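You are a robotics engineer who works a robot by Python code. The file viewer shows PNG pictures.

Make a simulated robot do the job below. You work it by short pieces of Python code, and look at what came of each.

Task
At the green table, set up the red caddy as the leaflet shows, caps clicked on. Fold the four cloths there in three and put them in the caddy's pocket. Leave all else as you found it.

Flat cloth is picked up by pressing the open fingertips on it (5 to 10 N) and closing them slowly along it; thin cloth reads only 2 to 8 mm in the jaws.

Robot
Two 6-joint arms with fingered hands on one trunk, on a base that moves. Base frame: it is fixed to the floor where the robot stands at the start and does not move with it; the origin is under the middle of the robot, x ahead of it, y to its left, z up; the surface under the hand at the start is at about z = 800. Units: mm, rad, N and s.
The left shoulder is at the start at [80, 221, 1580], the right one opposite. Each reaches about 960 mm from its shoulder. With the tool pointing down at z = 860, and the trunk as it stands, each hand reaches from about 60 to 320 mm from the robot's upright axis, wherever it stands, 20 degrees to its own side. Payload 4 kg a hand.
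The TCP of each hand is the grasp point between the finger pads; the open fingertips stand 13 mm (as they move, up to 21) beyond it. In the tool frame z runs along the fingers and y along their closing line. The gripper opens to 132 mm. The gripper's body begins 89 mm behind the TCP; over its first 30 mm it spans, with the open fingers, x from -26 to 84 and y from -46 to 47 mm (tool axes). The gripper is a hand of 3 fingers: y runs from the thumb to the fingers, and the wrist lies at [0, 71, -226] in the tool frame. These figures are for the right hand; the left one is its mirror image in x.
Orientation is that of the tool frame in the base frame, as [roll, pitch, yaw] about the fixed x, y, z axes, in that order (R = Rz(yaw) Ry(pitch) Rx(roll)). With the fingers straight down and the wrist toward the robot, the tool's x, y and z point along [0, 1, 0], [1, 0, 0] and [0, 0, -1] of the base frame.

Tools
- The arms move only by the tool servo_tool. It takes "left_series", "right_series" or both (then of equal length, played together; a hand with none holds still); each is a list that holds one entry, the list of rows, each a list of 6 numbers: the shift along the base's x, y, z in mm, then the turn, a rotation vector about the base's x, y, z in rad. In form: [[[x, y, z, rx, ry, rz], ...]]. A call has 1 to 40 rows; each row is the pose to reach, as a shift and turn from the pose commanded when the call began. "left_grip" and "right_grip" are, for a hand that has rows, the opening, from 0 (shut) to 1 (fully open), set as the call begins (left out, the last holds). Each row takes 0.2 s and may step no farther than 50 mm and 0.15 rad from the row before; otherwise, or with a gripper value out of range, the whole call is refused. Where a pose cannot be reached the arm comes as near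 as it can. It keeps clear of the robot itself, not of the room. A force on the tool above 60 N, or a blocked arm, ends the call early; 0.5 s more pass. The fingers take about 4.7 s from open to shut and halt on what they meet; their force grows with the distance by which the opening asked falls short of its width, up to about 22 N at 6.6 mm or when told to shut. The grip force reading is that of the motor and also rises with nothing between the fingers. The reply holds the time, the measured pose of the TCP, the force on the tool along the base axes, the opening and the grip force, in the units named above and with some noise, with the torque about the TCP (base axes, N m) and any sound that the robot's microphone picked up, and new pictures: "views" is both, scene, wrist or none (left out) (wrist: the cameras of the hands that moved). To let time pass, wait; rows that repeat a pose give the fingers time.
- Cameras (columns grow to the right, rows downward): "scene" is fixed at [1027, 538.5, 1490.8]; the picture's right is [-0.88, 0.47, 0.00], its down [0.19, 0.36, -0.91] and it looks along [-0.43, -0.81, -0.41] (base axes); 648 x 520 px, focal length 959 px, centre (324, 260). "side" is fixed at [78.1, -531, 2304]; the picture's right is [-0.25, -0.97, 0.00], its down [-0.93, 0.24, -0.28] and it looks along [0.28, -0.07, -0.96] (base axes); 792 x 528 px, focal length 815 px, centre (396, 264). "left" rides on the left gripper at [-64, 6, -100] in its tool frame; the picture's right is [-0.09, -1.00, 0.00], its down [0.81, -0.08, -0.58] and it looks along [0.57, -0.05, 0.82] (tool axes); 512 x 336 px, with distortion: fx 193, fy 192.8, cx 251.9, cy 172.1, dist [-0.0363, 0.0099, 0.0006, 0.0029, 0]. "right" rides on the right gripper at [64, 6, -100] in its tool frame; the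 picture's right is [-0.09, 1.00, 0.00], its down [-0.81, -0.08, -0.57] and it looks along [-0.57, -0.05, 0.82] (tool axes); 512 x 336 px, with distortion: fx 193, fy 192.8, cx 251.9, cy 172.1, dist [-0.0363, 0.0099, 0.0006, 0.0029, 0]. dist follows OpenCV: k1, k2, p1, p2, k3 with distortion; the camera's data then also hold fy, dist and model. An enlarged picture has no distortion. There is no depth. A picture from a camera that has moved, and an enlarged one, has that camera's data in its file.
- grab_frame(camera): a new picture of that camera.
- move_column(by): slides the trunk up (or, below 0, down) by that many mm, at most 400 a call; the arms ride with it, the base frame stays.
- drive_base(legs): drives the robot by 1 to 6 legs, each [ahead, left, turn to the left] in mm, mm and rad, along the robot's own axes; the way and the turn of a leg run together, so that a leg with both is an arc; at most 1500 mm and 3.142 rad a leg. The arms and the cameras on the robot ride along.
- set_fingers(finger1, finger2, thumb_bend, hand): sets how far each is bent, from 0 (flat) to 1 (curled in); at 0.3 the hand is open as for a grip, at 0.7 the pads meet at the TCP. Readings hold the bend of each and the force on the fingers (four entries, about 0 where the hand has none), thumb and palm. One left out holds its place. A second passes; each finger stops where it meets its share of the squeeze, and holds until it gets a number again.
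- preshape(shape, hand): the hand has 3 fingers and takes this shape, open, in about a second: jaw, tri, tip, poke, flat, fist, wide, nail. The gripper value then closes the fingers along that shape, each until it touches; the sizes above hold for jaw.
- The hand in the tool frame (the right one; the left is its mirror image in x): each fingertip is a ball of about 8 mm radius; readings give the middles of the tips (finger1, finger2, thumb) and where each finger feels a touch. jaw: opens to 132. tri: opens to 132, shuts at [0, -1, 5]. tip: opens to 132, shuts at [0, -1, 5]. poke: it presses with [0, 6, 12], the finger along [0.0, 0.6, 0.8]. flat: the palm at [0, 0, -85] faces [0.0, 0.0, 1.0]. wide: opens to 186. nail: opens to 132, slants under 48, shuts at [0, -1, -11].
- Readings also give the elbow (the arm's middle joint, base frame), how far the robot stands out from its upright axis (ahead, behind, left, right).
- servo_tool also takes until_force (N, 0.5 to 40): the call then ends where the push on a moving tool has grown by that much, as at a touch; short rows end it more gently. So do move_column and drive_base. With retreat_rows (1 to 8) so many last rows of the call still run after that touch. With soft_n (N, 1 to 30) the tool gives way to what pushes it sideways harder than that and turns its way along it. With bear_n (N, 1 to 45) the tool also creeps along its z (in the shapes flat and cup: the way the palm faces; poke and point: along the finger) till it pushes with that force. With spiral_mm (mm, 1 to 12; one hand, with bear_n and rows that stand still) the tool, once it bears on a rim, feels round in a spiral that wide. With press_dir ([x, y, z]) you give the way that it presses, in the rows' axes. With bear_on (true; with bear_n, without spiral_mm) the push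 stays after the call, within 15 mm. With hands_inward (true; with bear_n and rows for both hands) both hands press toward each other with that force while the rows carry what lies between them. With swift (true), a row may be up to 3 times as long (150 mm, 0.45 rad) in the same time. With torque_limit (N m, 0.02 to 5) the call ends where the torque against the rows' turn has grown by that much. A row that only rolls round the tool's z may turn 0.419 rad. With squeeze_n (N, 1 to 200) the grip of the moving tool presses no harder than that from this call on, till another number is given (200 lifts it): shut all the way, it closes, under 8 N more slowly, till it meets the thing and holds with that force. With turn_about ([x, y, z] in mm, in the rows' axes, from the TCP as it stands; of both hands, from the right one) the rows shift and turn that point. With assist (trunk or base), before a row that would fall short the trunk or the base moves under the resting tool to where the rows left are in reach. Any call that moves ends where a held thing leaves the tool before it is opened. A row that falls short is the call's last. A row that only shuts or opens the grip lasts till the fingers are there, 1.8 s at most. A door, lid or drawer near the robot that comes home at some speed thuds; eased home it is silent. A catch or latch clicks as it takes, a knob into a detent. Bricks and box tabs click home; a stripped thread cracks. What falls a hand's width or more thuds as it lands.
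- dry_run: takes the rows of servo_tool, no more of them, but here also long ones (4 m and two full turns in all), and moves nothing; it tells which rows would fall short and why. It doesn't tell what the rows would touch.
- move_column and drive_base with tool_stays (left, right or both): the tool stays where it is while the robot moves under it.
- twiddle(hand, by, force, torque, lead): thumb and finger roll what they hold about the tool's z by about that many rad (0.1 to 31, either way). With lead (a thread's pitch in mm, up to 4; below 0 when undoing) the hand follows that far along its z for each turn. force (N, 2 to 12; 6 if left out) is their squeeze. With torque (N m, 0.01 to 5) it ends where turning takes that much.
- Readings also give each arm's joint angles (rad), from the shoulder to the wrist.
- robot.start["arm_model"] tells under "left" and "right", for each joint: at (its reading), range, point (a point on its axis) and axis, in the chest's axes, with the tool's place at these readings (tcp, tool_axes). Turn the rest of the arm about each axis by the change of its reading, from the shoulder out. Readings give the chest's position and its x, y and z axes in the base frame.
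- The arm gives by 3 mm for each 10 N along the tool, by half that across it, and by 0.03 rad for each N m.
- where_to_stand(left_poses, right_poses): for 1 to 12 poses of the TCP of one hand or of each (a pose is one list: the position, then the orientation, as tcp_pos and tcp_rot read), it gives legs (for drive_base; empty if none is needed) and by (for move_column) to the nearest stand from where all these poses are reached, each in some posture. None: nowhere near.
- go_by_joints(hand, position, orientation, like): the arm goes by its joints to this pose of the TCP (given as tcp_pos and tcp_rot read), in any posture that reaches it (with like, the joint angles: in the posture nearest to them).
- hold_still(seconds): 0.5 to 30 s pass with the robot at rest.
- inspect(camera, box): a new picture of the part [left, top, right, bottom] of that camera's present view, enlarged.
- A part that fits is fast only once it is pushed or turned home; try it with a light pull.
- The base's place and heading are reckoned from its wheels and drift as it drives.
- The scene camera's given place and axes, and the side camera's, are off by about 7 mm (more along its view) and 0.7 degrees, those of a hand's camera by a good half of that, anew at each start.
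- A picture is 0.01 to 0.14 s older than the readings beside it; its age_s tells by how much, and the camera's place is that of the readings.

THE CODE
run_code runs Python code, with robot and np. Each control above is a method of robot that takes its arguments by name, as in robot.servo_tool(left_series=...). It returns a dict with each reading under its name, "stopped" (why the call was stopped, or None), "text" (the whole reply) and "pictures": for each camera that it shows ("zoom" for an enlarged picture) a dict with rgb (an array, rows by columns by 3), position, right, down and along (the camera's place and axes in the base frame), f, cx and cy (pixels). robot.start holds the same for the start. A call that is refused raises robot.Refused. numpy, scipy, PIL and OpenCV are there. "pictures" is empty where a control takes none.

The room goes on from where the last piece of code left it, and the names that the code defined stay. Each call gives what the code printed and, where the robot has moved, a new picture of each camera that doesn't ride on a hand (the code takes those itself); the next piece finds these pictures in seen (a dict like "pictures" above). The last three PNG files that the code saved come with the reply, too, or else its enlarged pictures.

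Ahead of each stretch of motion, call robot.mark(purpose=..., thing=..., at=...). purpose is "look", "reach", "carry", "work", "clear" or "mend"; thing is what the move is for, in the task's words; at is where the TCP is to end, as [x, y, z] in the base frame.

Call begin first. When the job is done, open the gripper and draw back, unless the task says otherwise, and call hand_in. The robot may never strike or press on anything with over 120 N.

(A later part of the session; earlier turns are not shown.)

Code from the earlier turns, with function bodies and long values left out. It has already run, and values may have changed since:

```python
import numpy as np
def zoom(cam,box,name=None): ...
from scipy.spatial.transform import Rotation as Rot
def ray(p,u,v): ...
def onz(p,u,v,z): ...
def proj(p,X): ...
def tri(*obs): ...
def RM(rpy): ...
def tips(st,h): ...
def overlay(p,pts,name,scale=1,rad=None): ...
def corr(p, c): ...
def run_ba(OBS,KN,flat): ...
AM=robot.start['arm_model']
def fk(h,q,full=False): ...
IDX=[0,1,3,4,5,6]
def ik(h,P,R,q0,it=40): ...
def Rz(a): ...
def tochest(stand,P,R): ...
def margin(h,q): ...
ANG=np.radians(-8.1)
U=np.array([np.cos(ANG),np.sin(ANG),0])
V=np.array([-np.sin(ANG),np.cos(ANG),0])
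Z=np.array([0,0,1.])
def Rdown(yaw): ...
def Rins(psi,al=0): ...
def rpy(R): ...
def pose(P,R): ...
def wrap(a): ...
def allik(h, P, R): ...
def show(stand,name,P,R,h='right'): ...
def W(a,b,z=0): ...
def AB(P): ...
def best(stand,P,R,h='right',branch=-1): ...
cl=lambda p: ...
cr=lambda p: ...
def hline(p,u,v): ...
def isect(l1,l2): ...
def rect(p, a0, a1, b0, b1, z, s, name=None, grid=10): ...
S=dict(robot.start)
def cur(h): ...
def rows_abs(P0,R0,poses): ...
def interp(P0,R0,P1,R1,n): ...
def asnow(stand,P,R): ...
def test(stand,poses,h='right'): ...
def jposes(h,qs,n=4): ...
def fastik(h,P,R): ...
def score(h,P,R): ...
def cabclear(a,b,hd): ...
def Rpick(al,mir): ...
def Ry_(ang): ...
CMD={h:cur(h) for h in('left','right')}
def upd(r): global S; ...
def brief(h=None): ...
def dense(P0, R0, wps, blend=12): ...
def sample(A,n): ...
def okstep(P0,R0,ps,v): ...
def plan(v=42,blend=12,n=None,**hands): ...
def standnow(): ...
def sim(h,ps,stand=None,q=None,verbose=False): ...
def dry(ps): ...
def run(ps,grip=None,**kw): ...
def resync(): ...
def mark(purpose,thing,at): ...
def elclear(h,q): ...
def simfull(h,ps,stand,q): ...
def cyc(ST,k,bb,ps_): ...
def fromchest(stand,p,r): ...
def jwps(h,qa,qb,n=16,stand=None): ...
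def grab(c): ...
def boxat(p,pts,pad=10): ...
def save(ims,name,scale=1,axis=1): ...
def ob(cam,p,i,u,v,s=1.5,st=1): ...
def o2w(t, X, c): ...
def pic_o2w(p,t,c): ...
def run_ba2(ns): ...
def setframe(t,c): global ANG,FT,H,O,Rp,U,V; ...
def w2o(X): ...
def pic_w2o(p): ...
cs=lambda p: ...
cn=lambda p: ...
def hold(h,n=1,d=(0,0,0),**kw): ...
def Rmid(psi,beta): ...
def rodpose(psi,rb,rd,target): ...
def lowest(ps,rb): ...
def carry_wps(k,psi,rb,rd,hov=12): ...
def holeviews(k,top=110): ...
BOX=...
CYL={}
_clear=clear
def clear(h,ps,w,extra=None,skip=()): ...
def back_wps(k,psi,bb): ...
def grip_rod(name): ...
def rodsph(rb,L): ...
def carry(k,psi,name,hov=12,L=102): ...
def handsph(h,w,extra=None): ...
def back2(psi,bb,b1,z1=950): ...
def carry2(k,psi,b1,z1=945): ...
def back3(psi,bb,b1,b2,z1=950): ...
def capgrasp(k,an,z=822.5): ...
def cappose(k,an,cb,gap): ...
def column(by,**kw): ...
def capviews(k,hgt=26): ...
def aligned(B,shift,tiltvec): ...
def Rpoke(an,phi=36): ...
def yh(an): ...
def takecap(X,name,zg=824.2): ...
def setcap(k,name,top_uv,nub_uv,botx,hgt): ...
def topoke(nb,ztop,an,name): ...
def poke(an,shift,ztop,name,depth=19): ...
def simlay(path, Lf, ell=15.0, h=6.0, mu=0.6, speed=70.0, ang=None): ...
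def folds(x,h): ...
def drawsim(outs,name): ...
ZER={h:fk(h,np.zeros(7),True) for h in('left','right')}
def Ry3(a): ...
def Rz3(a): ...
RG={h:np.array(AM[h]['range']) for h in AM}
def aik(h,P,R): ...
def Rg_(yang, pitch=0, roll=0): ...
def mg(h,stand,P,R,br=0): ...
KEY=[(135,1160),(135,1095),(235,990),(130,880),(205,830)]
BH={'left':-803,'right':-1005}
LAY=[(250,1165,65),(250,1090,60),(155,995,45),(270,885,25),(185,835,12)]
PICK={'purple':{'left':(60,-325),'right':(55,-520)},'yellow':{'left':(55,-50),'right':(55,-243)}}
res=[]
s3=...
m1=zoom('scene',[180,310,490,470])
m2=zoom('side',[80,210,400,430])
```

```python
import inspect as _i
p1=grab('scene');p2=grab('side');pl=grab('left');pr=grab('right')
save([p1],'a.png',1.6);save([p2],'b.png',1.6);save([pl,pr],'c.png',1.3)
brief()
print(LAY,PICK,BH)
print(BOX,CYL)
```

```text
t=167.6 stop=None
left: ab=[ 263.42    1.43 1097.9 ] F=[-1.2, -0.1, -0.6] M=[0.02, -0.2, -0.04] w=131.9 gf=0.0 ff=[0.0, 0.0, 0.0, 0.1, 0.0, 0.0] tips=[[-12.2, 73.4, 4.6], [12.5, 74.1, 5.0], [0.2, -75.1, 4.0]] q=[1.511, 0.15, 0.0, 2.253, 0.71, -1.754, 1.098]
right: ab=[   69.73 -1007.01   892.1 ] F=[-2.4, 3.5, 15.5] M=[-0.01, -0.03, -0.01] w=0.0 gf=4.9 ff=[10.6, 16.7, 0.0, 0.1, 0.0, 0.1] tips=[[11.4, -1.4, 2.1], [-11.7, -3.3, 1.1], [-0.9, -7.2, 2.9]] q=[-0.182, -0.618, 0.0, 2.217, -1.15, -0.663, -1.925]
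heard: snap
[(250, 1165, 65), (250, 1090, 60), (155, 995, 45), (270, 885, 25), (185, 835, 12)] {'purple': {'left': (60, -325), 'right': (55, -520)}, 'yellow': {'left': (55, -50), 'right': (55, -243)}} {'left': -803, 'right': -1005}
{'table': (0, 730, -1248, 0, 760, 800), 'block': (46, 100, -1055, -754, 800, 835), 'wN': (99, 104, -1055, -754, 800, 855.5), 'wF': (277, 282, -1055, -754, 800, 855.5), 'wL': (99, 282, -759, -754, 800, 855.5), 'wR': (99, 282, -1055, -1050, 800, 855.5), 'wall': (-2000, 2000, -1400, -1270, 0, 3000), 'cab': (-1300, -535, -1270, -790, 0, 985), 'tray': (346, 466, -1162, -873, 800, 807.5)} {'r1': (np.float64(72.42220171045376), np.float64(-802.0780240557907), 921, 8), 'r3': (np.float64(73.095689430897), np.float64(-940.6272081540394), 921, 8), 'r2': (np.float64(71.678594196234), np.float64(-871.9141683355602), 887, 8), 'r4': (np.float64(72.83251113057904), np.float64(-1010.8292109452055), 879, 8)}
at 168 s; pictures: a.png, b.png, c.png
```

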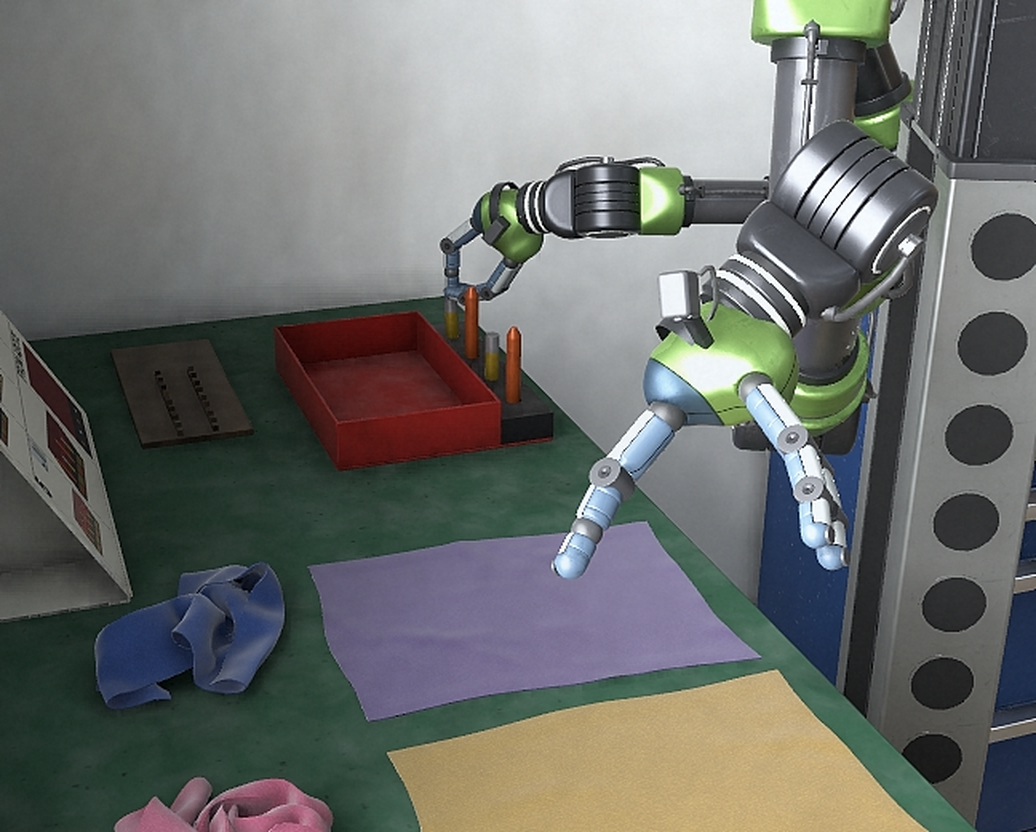

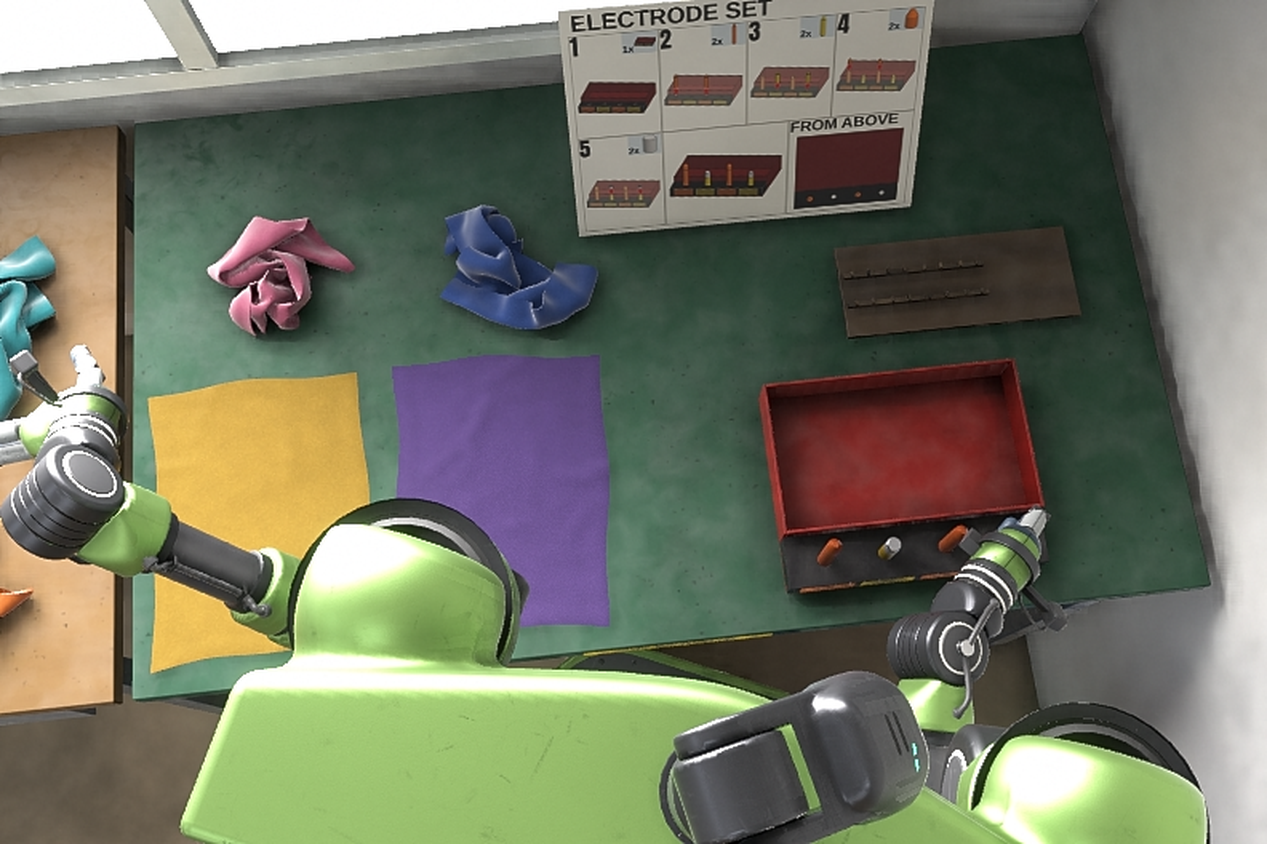

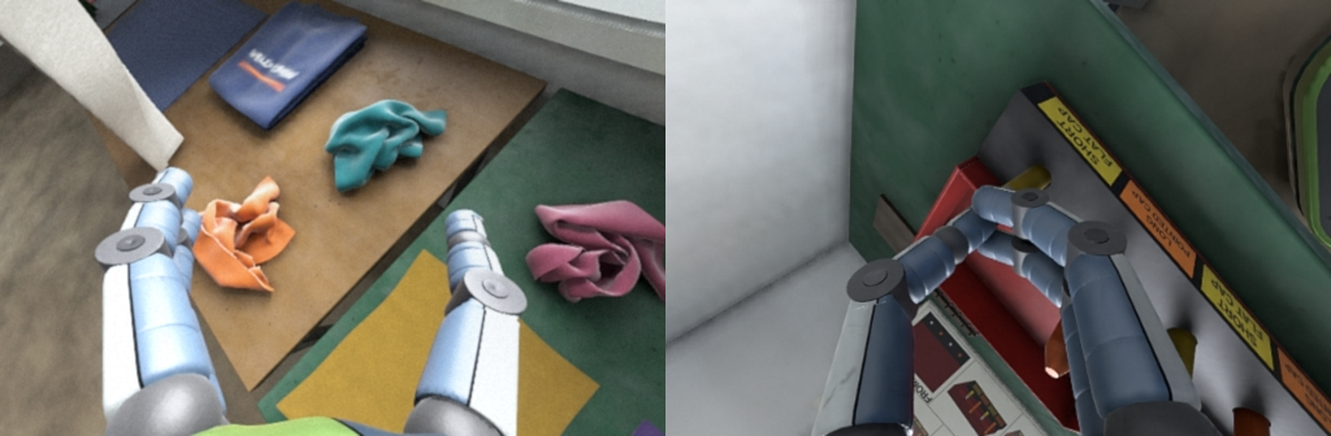

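```python
CYL['r4']=(CYL['r4'][0],CYL['r4'][1],887,8)
print(S['robot x, y, heading'],S['chest position'],S['stands out'],S['trunk travel left (down, up)'],np.degrees(ANG))
print(robot.start['arm_model']['right'])
```

```text
[43.6, -565.1, -0.541] [45.2, -561.6, 1385.3] [430.0, 290.0, 780.0, 320.0] [-638.0, 202.0] -8.285800922665747
{'at': [0.6072, 0.41766, 0.0, 1.01945, -0.41574, -2.00381, -0.6723], 'range': [[-1.8675, 1.8675], [-1.15192, 2.16421], [0.0, 0.0], [0.03491, 2.56563], [-2.86234, 2.86234], [-2.00713, 2.00713], [-3.00197, 3.00197]], 'point': [[76.0, -218.3, 104.3], [76.2, -218.5, 0.6], [114.0, -244.7, -102.1], [230.4, -325.6, -326.2], [315.5, -384.6, -378.1], [504.8, -516.2, -408.5], [460.0, -516.3, -462.3]], 'axis': [[0.0024, -0.0015, -1.0], [-0.5706, -0.8212, -0.0001], [0.0, 0.0, 0.0], [-0.5706, -0.8212, -0.0001], [0.8142, -0.5657, -0.1306], [-0.4787, -0.7814, 0.4003], [-0.6398, -0.0017, -0.7685]], 'slides': [False, False, False, False, False, False, False], 'tcp': [435.0, -516.7, -634.4], 'tool_axes': [[0.0002, 1.0, -0.0024], [1.0, -0.0001, 0.0039], [0.0039, -0.0024, -1.0]]}
at 168 s; pictures: none, as the robot has not moved
```

```python
def stand(a,b,hd,z):
    P=W(a,b);return (P[0],P[1],ANG+np.radians(hd),z)
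def layposes(h,yaw=10,roll=-15):
    return [(W(a,BH[h],z),Rg_(yaw,p,roll*min(1,p/45))) for a,z,p in LAY]
for hd in(-22.7,):
  for b in(-480,-460,-440,-420):
    for z in(1460,1500,1540,1580):
        st=stand(-200,b,hd,z);o=[]
        for yaw in (0,10):
            o.append([round(float(mg(h,st,W(*PICK[c][h],813),Rg_(yaw))),2) for c in PICK for h in('left','right')])
        print(hd,b,z,o,[[round(float(mg(h,st,P,R)),2) for P,R in layposes(h)] for h in('left','right')])
```

```text
-22.7 -480 1460 [[-0.13, -0.13, 0.1, 0.03], [-0.13, -0.17, 0.02, -1.0]] [[0.23, 0.36, 0.43, 0.46, 0.45], [0.22, 0.35, 0.33, 0.25, 0.16]]
-22.7 -480 1500 [[-0.04, -0.01, 0.2, -1.0], [-0.11, -0.05, 0.12, -1.0]] [[0.33, 0.47, 0.54, 0.58, 0.46], [0.34, 0.46, 0.44, 0.37, 0.28]]
-22.7 -480 1540 [[-0.01, 0.11, 0.3, -1.0], [-0.07, 0.07, 0.22, -1.0]] [[0.43, 0.58, 0.66, 0.5, 0.14], [0.46, 0.58, 0.43, 0.49, 0.42]]
-22.7 -480 1580 [[0.03, 0.25, 0.4, -1.0], [-0.03, 0.22, 0.33, -1.0]] [[0.54, 0.69, 0.77, 0.18, -1.0], [0.58, 0.7, 0.42, 0.34, 0.11]]
-22.7 -460 1460 [[-0.12, -0.15, 0.08, 0.19], [-0.1, -0.19, 0.0, 0.09]] [[0.25, 0.38, 0.45, 0.5, 0.49], [0.23, 0.36, 0.34, 0.28, 0.19]]
-22.7 -460 1500 [[-0.02, -0.03, 0.18, -1.0], [0.01, -0.07, 0.1, -1.0]] [[0.35, 0.49, 0.56, 0.62, 0.29], [0.35, 0.47, 0.45, 0.4, 0.31]]
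-22.7 -460 1540 [[0.09, 0.09, 0.28, -1.0], [0.03, 0.06, 0.21, -1.0]] [[0.45, 0.59, 0.67, 0.33, -1.0], [0.47, 0.59, 0.51, 0.53, 0.36]]
-22.7 -460 1580 [[0.12, 0.23, 0.39, -1.0], [0.06, 0.2, 0.32, -1.0]] [[0.55, 0.7, 0.79, 0.02, -1.0], [0.59, 0.7, 0.5, 0.25, 0.01]]
-22.7 -440 1460 [[-0.11, -0.16, 0.07, 0.24], [-0.07, -0.2, -0.01, 0.19]] [[0.28, 0.41, 0.47, 0.54, 0.4], [0.25, 0.37, 0.35, 0.31, 0.22]]
-22.7 -440 1500 [[-0.0, -0.05, 0.16, 0.03], [0.03, -0.08, 0.09, -1.0]] [[0.37, 0.51, 0.58, 0.45, 0.11], [0.36, 0.48, 0.46, 0.43, 0.34]]
-22.7 -440 1540 [[0.1, 0.07, 0.26, -1.0], [0.13, 0.04, 0.19, -1.0]] [[0.47, 0.61, 0.69, 0.16, -1.0], [0.48, 0.59, 0.58, 0.47, 0.25]]
-22.7 -440 1580 [[0.2, 0.21, 0.37, -1.0], [0.15, 0.18, 0.3, -1.0]] [[0.57, 0.72, 0.81, -1.0, -1.0], [0.59, 0.71, 0.59, 0.15, -1.0]]
-22.7 -420 1460 [[-0.09, -0.18, 0.05, 0.19], [-0.04, -0.22, -0.03, 0.13]] [[0.31, 0.43, 0.49, 0.54, 0.22], [0.26, 0.38, 0.36, 0.34, 0.25]]
-22.7 -420 1500 [[0.02, -0.07, 0.15, 0.18], [0.06, -0.1, 0.07, 0.1]] [[0.4, 0.53, 0.6, 0.27, -1.0], [0.37, 0.49, 0.47, 0.46, 0.38]]
-22.7 -420 1540 [[0.12, 0.06, 0.25, -1.0], [0.16, 0.03, 0.18, -1.0]] [[0.49, 0.63, 0.72, -1.0, -1.0], [0.48, 0.6, 0.59, 0.37, 0.14]]
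-22.7 -420 1580 [[0.23, 0.19, 0.35, -1.0], [0.23, 0.17, 0.29, -1.0]] [[0.59, 0.74, 0.84, -1.0, -1.0], [0.6, 0.72, 0.68, 0.05, -1.0]]
at 168 s; pictures: none, as the robot has not moved
```

```python
mark('clear','grey cap',cur('right')[0]+195*Z)
column(195);brief();print(S['chest position'],S['trunk travel left (down, up)'])
p=grab('scene');zoom('scene',[240,150,380,262],'a.png')
```

```text
t=170.4 stop=None
left: ab=[ 264.16    0.53 1292.3 ] F=[-1.6, -0.7, -1.8] M=[0.21, -0.37, -0.04] w=131.9 gf=0.1 ff=[0.1, 0.1, 0.0, 0.1, 0.1, 0.1] tips=[[-12.2, 73.4, 4.6], [12.5, 74.1, 5.0], [0.2, -75.1, 4.0]] q=[1.513, 0.148, 0.0, 2.25, 0.712, -1.752, 1.094]
right: ab=[   71.01 -1009.55  1079.2 ] F=[0.6, -0.3, -0.2] M=[-0.03, 0.06, -0.07] w=0.0 gf=2.6 ff=[0.1, 0.0, 0.0, 0.0, 0.1, 0.0] tips=[[11.1, 1.9, 4.4], [-11.9, 1.8, 4.8], [0.5, -5.9, 3.0]] q=[-0.173, -0.611, 0.0, 2.197, -1.15, -0.654, -1.923]
[46.3, -563.9, 1580.6] [-833.0, 7.0]
at 170 s; pictures: scene, side, a.png
```

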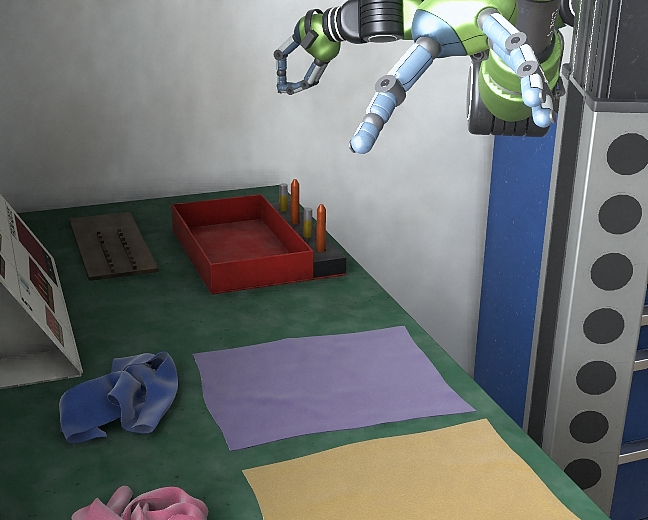

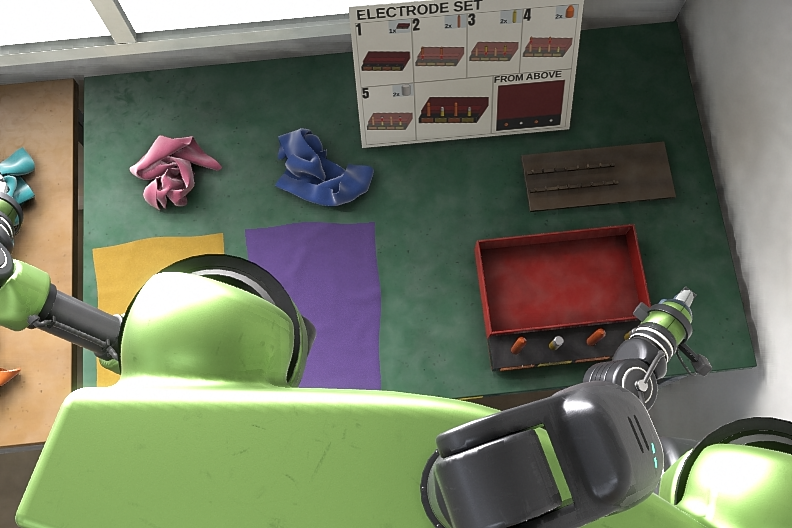

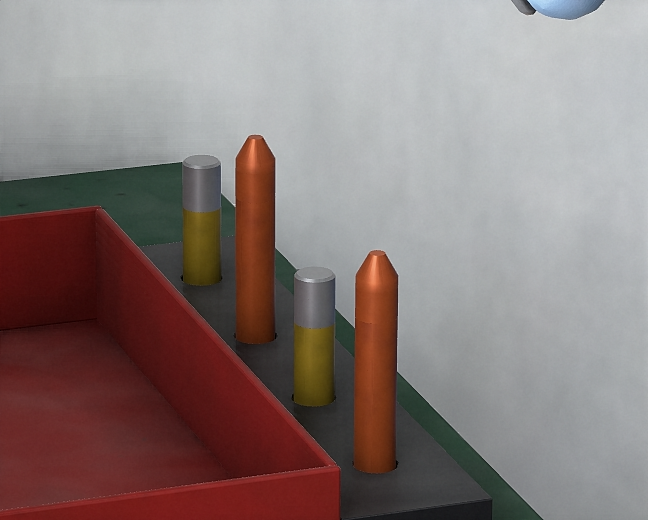

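```python
pl=grab('left');save([pl],'a.png',2)
ST=stand(-200,-425,-22.7,1580.6);now=standnow()
PK={'left':(66,-322),'right':(60,-523)}
HOV={h:(W(PK[h][0]+8,PK[h][1],885),Rg_(0,18)) for h in PK}
for h in HOV:
    o=aik(h,*tochest(ST,*HOV[h]));print(h,[(round(x[0],2),x[1].round(2)) for x in o],S[h+'_joint angles'])
wp={h:jwps(h,S[h+'_joint angles'],aik(h,*tochest(ST,*HOV[h]))[0][1],8,stand=ST) for h in HOV}
for h in wp:
    print(h,[AB(P).round().astype(int).tolist() for P,R in wp[h]],_clear(h,wp[h],40))
```

```text
left [(np.float64(0.39), array([-0.16, -0.62,  0.  ,  1.91,  0.2 , -1.62,  0.53])), (np.float64(-0.08), array([-0.16, -0.62,  0.  ,  1.91, -2.94,  1.62, -2.61]))] [1.513, 0.148, 0.0, 2.25, 0.712, -1.752, 1.094]
right [(np.float64(0.23), array([-0.85, -0.17,  0.  ,  1.6 ,  0.17, -1.78,  0.46])), (np.float64(-0.11), array([-0.85, -0.17,  0.  ,  1.6 , -2.97,  1.78, -2.68]))] [-0.173, -0.611, 0.0, 2.197, -1.15, -0.654, -1.923]
left [[323, 94, 1229], [358, 1, 1167], [364, -95, 1107], [342, -184, 1051], [294, -258, 1000], [228, -309, 954], [151, -331, 916], [74, -323, 885]] {}
right [[100, -787, 1040], [124, -737, 1010], [141, -691, 987], [150, -650, 965], [149, -614, 943], [135, -581, 919], [108, -551, 898], [68, -525, 884]] {}
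at 170 s; pictures: a.png
```

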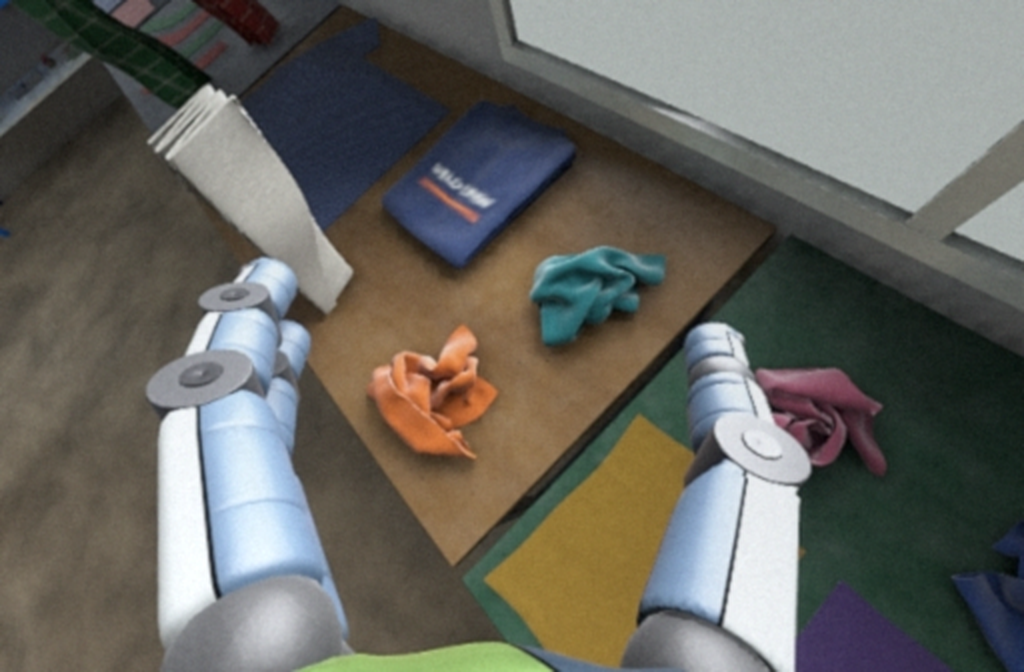

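```python
x,y,hd=S['robot x, y, heading'];d=Rz(-hd)@np.array([ST[0]-x,ST[1]-y,0]);print(d)
mark('reach','purple cloth',cur('right')[0]+np.array([ST[0]-x,ST[1]-y,0]))
upd(robot.drive_base(legs=[[float(d[0]),float(d[1]),0.0]]));resync();brief();print(S['robot x, y, heading'],S['chest position'],AB([*S['robot x, y, heading'][:2],0]))
```

```text
[-66.17 161.13   0.  ]
t=172.5 stop=None
left: ab=[ 269.48  181.18 1292.3 ] F=[-1.2, -1.0, -1.1] M=[0.16, -0.26, 0.05] w=131.9 gf=0.0 ff=[0.0, 0.0, 0.0, 0.0, 0.1, 0.0] tips=[[-12.2, 73.4, 4.6], [12.5, 74.1, 5.0], [0.2, -75.1, 4.0]] q=[1.511, 0.152, 0.0, 2.25, 0.712, -1.754, 1.098]
right: ab=[  71.31 -828.41 1080.2 ] F=[0.2, -0.6, 0.0] M=[0.03, 0.01, 0.0] w=0.0 gf=3.0 ff=[0.1, 0.1, 0.1, 0.0, 0.0, 0.0] tips=[[12.0, 2.3, 4.3], [-12.4, 3.2, 3.8], [0.5, -5.9, 3.0]] q=[-0.173, -0.613, 0.0, 2.201, -1.145, -0.656, -1.927]
[73.0, -388.3, -0.547] [75.2, -383.5, 1580.2] [-197.56 -420.      0.  ]
at 173 s; pictures: scene, side
```

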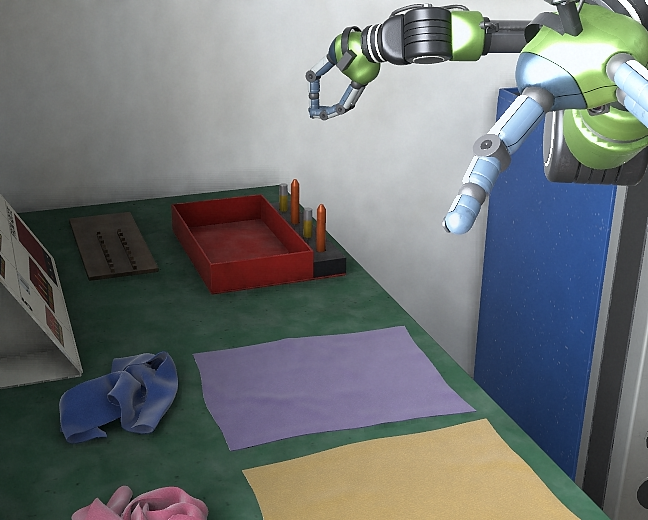

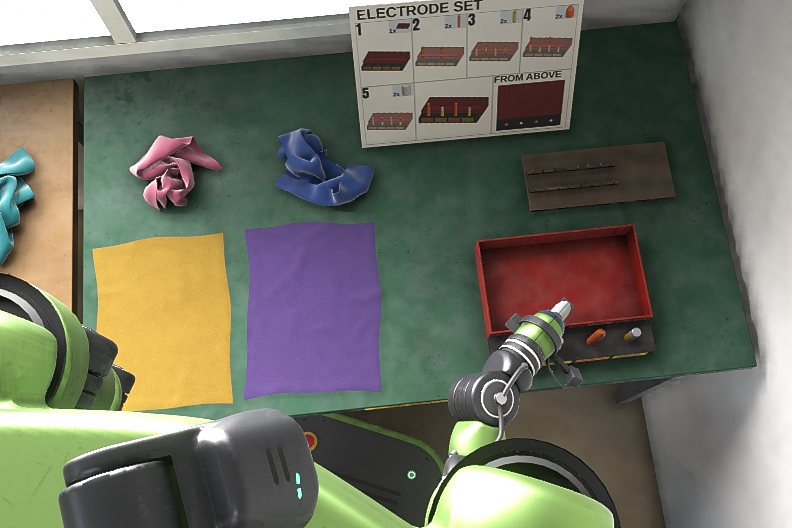

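```python
zs=zoom('side',[235,210,400,410]);rect(cs(zs),0,400,-600,-270,801,2.4,'a.png',grid=20)
ST=standnow()
def toq(h,P,R,n=8,br=0):
    return jwps(h,S[h+'_joint angles'],aik(h,*tochest(standnow(),P,R))[br][1],n)[:-1]+[(P,R)]
wp={h:toq(h,*HOV[h]) for h in HOV}
ps=plan(v=46,**wp);print(len(ps['left']),{h:clear(h,ps[h],40) for h in ps},{h:sim(h,ps[h]) for h in ps});print(dry(ps))
```

```text
21 {'left': {}, 'right': {}} {'left': {'worst': (np.float64(0.25), 0, array([ 1.48,  0.14,  0.  ,  2.24,  0.7 , -1.75,  1.08])), 'err': np.float64(0.0), 'jump': np.float64(0.1), 'q': array([-0.19, -0.62,  0.  ,  1.91,  0.21, -1.61,  0.57])}, 'right': {'worst': (np.float64(0.22), 20, array([-0.85, -0.18,  0.  ,  1.61,  0.17, -1.78,  0.46])), 'err': np.float64(0.0), 'jump': np.float64(0.15), 'q': array([-0.85, -0.18,  0.  ,  1.61,  0.17, -1.78,  0.46])}}
every row is in reach
left fingertips at the last pose, as now bent (base frame): [[426.0, -355.0, 904.0], [429.0, -331.0, 904.0], [287.0, -323.0, 859.0]]
right fingertips at the last pose, as now bent (base frame): [[326.0, -519.0, 880.0], [323.0, -543.0, 882.0], [316.0, -529.0, 880.0]]
at 173 s; pictures: scene, side, a.png
```

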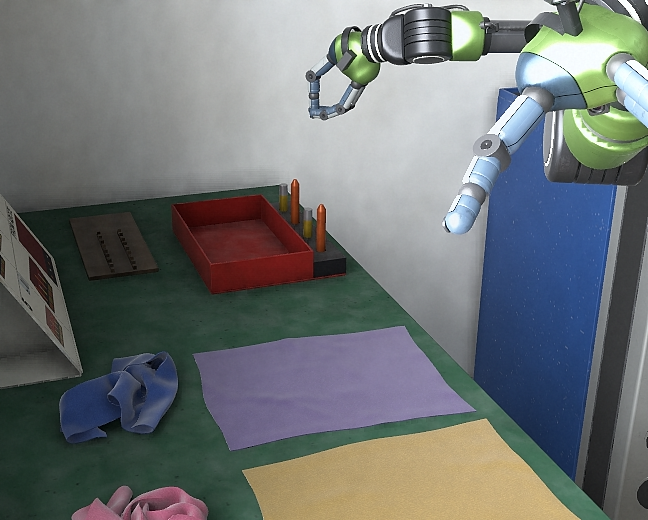

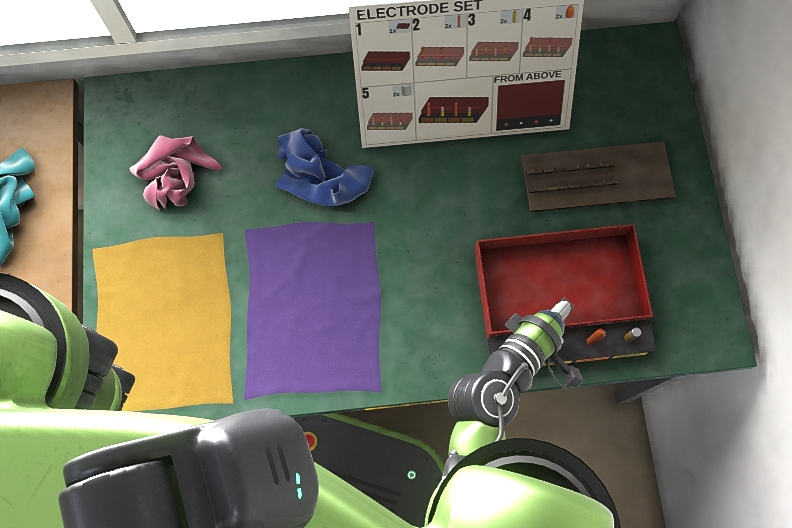

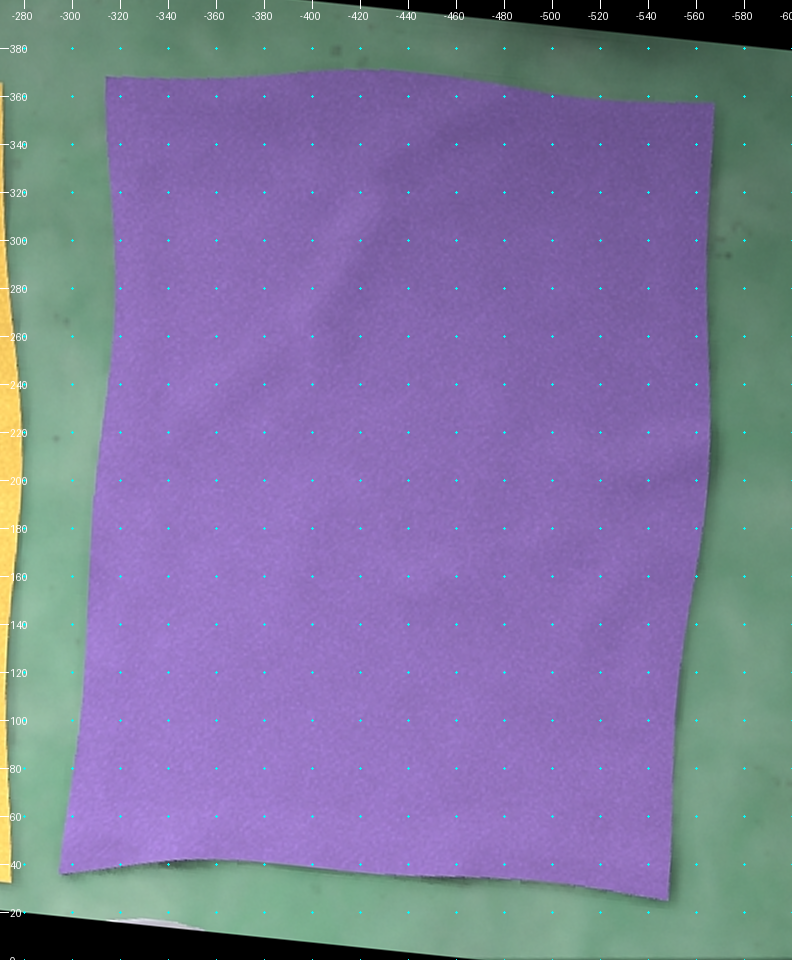

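```python
mark('reach','purple cloth',HOV['right'][0])
run(ps,grip={'left':.28,'right':.28});brief();print(S['chest position'])
pl=grab('left');pr=grab('right');save([pl,pr],'a.png',1.6)
```

```text
t=177.9 stop=None
left: ab=[  73.6  -324.42  886.6 ] F=[0.8, -0.1, -1.0] M=[-0.01, 0.08, 0.02] w=36.0 gf=0.0 ff=[0.0, 0.0, 0.0, 0.1, 0.0, 0.1] tips=[[-12.1, 26.1, 5.5], [11.9, 25.7, 5.3], [-0.1, -27.6, 5.9]] q=[-0.222, -0.616, 0.0, 1.913, 0.222, -1.614, 0.595]
right: ab=[  68.03 -524.21  884.1 ] F=[-0.2, -0.9, -0.5] M=[0.12, -0.05, 0.04] w=37.1 gf=0.0 ff=[0.0, 0.0, 0.0, 0.0, 0.0, 0.0] tips=[[12.3, 26.4, 6.0], [-12.1, 27.1, 4.9], [0.9, -27.7, 4.2]] q=[-0.841, -0.18, 0.0, 1.614, 0.162, -1.782, 0.447]
[74.3, -386.6, 1580.2]
at 178 s; pictures: scene, side, a.png
```

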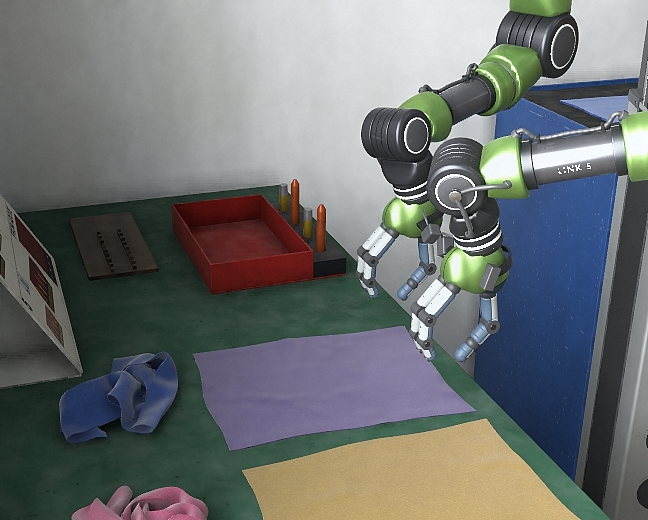

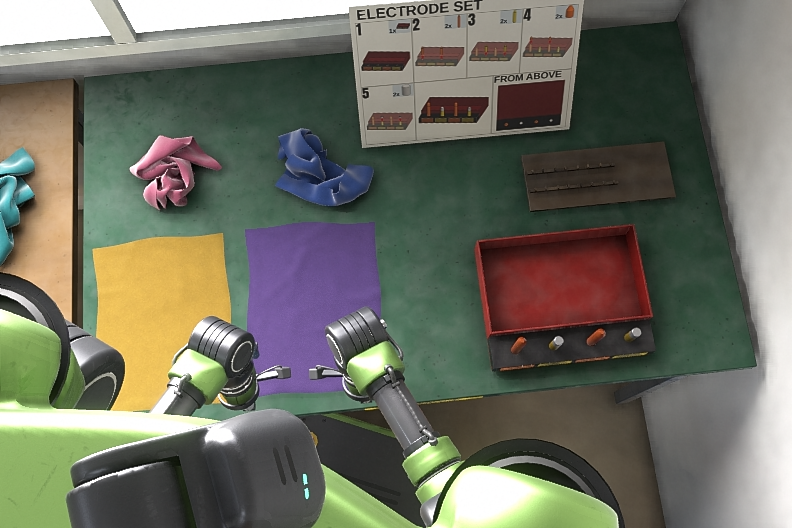

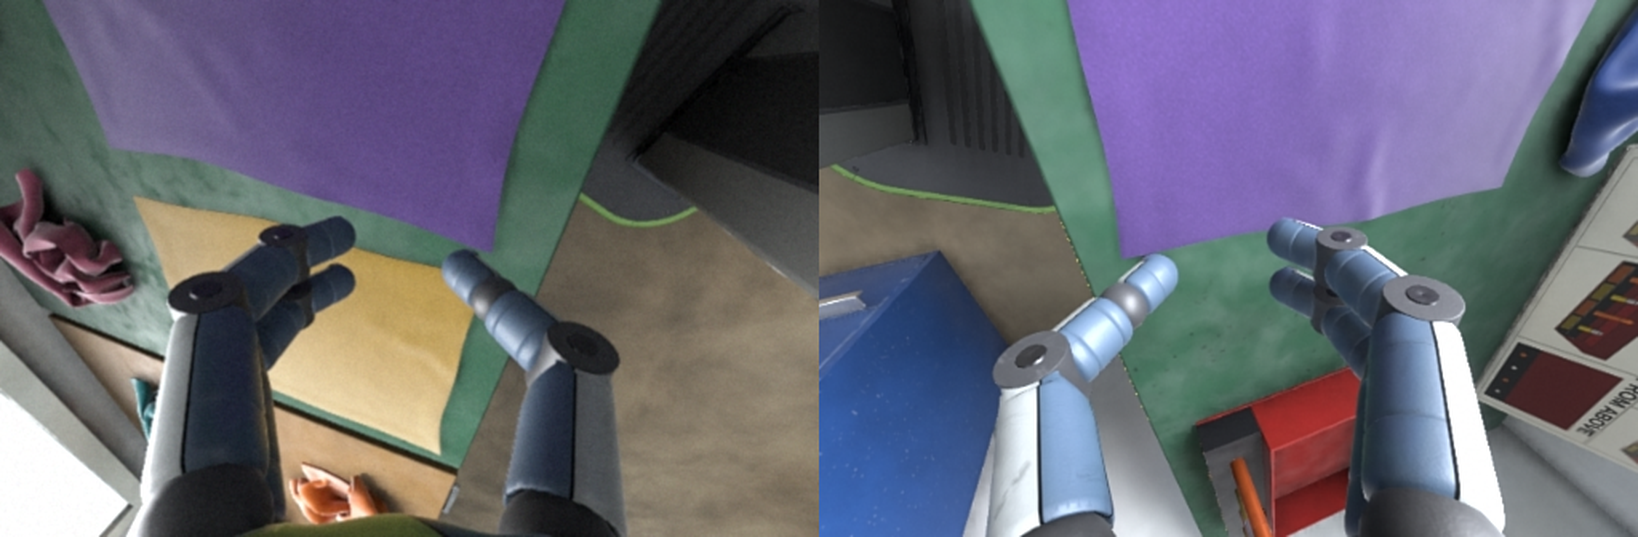

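```python
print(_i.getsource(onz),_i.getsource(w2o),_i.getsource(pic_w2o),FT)
L={'pNL':(493.5,251),'pFL':(111,148),'yFR':(134,197),'yNL':(441,455),'tabNL':(457,470)}
for k,(u,v) in L.items(): print(k,AB(onz(cl(pl),u/1.6,v/1.6,801)))
Rr={'pNR':(1122-819.2,259),'pFR':(1503-819.2,187),'blockNL_top':(1196-819.2,424)}
for k,(u,v) in Rr.items(): print(k,AB(onz(cr(pr),u/1.6,v/1.6,801 if k[0]=='p' else 800)))
rect(cl(pl),-10,130,-420,-240,801,5,'a.png',grid=10);rect(cr(pr),-10,130,-600,-420,801,5,'b.png',grid=10)
```

```text
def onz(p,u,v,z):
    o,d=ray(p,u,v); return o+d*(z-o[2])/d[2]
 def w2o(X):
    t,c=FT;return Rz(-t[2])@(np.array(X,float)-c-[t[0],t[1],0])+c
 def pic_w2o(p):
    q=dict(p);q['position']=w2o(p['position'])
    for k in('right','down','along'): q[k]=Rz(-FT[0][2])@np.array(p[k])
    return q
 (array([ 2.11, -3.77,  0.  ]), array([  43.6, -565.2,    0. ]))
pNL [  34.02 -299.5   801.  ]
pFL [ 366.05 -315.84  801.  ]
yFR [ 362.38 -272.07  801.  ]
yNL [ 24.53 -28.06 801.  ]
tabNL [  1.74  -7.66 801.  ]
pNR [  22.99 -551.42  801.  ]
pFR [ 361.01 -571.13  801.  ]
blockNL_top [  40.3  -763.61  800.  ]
at 178 s; pictures: a.png, b.png
```

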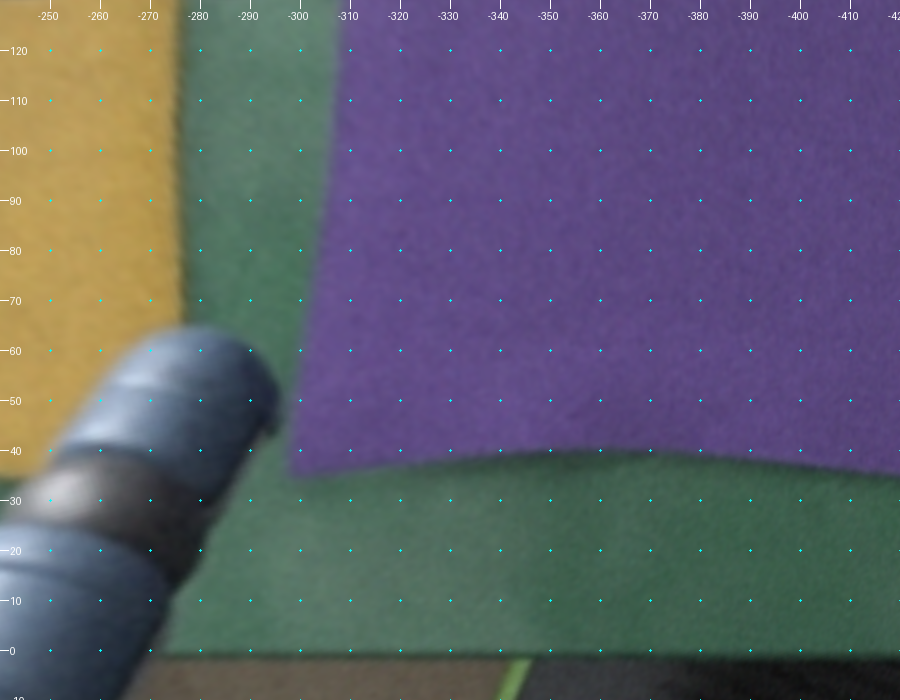

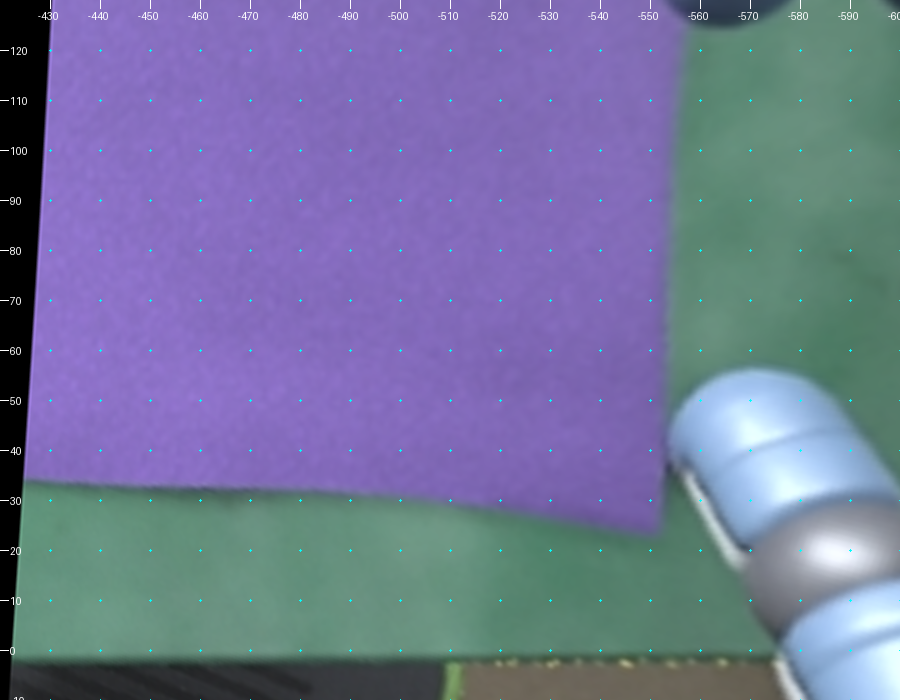

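```python
def shiftframe(da,db):
    t,c=FT;d=Rz(t[2])@(da*U+db*V);setframe([t[0]-d[0],t[1]-d[1],t[2]],c)
shiftframe(-1.5,-3)
PK={'left':(74,-323),'right':(63.5,-524)}
ps=plan(v=26,**{h:[(W(*PK[h],835),Rg_(0,2)),(W(*PK[h],818),Rg_(0))] for h in PK},blend=6)
print(len(ps['left']),{h:sim(h,ps[h])['worst'][0] for h in ps},dry(ps))
mark('reach','purple cloth',W(*PK['right'],815))
run(ps);brief()
def both(n=1,d=(0,0,0),**kw): return run({h:[(CMD[h][0]+np.array(d,float),CMD[h][1])]*n for h in CMD},**kw)
both(4,bear_n=8);brief()
pl=grab('left');pr=grab('right');save([pl,pr],'a.png',1.6)
```

```text
6 {'left': np.float64(0.2), 'right': np.float64(0.14)} every row is in reach
left fingertips at the last pose, as now bent (base frame): [[378.0, -352.0, 814.0], [382.0, -328.0, 814.0], [326.0, -332.0, 814.0]]
right fingertips at the last pose, as now bent (base frame): [[342.0, -525.0, 812.0], [339.0, -549.0, 813.0], [287.0, -529.0, 813.0]]
t=180.0 stop=None
left: ab=[  73.99 -325.63  819.6 ] F=[0.9, 0.5, 0.3] M=[-0.11, 0.12, 0.03] w=36.0 gf=0.1 ff=[0.0, 0.1, 0.0, 0.0, 0.0, 0.0] tips=[[-12.1, 26.1, 5.5], [11.9, 25.7, 5.3], [-0.1, -27.6, 5.9]] q=[-0.019, -0.374, 0.0, 1.532, 0.278, -1.803, 0.393]
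right: ab=[  64.33 -525.71  817.7 ] F=[-0.1, 0.1, 0.4] M=[-0.02, -0.02, 0.01] w=37.1 gf=0.1 ff=[0.0, 0.0, 0.0, 0.0, 0.1, 0.1] tips=[[12.3, 26.4, 6.0], [-12.1, 27.1, 4.9], [0.9, -27.7, 4.2]] q=[-0.754, 0.066, 0.0, 1.117, 0.229, -1.841, 0.337]
t=181.0 stop=None
left: ab=[  74.1 -325.   814.7] F=[-0.5, 0.2, 8.9] M=[0.01, 0.06, 0.02] w=36.8 gf=0.1 ff=[0.0, 0.0, 0.1, 0.0, 0.0, 0.1] tips=[[-12.1, 26.1, 5.5], [11.9, 25.7, 5.3], [0.3, -28.7, 3.9]] q=[-0.014, -0.361, 0.0, 1.504, 0.274, -1.792, 0.384]
right: ab=[  63.58 -525.41  815.1 ] F=[0.2, 0.2, 9.2] M=[0.01, 0.06, 0.0] w=38.0 gf=0.1 ff=[0.1, 0.0, 0.0, 0.0, 0.0, 0.0] tips=[[12.1, 26.1, 4.8], [-12.1, 27.1, 4.9], [0.9, -27.7, 4.2]] q=[-0.754, 0.072, 0.0, 1.098, 0.227, -1.829, 0.333]
at 181 s; pictures: scene, side, a.png
```

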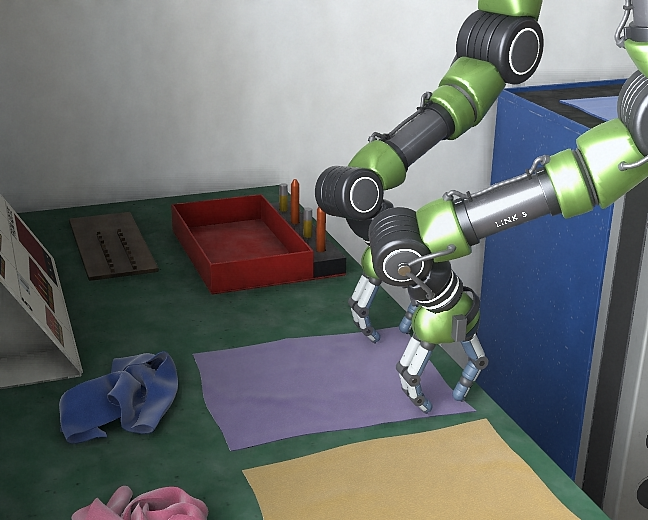

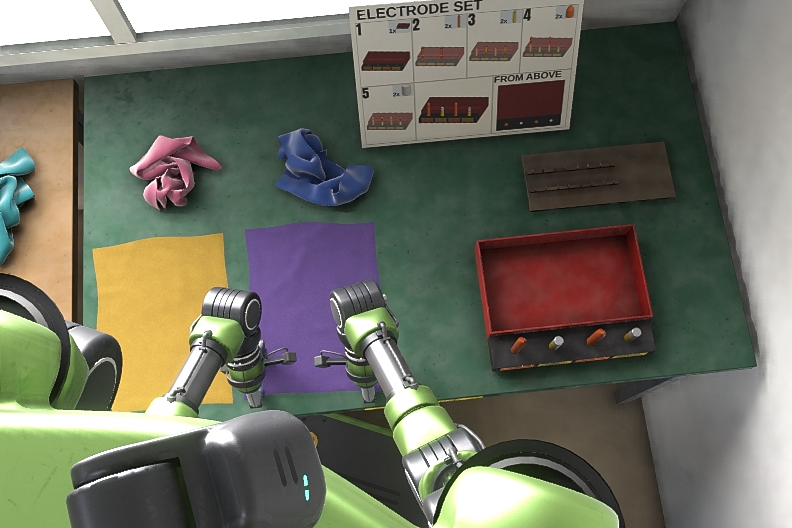

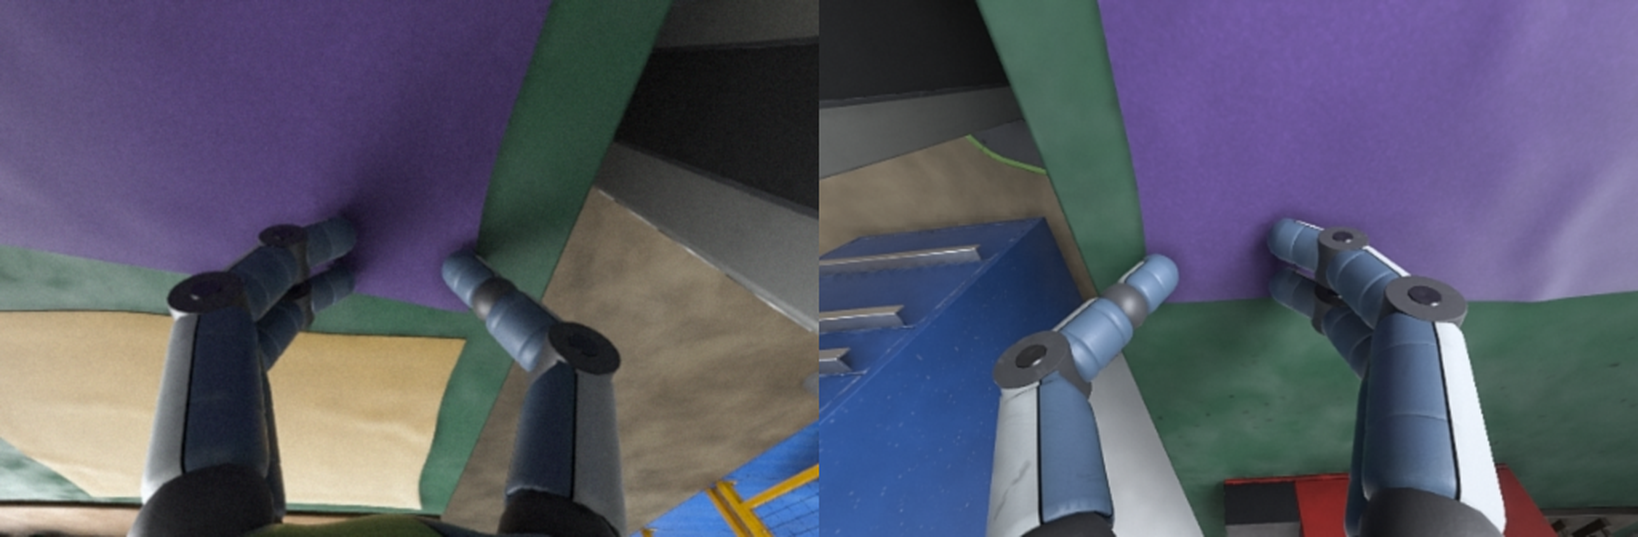

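```python
mark('work','purple cloth',cur('right')[0])
both(8,grip={'left':0,'right':0},bear_n=8,squeeze_n=200);brief()
pl=grab('left');pr=grab('right');save([pl,pr],'a.png',1.6)
zl=zoom('left',[180,100,330,220]);zr=zoom('right',[180,100,330,220]);save([zl,zr],'b.png',1.5)
```

```text
t=185.2 stop=None
left: ab=[  74.77 -326.12  814.4 ] F=[-0.4, -2.5, 8.9] M=[-0.1, 0.15, 0.04] w=0.0 gf=22.2 ff=[0.0, 0.1, 0.0, 0.0, 0.0, 0.0] tips=[[-11.5, 3.4, 4.7], [12.1, 2.9, 4.7], [-0.5, -9.8, 3.5]] q=[-0.016, -0.363, 0.0, 1.506, 0.276, -1.789, 0.384]
right: ab=[  64.2  -524.82  815.1 ] F=[0.3, 1.7, 8.1] M=[0.01, -0.01, -0.03] w=0.0 gf=21.5 ff=[0.1, 0.1, 0.1, 0.0, 0.1, 0.0] tips=[[12.5, 4.1, 5.3], [-11.3, 3.5, 4.9], [-0.1, -10.2, 3.8]] q=[-0.754, 0.072, 0.0, 1.1, 0.23, -1.829, 0.335]
at 185 s; pictures: scene, side, a.png, b.png
```

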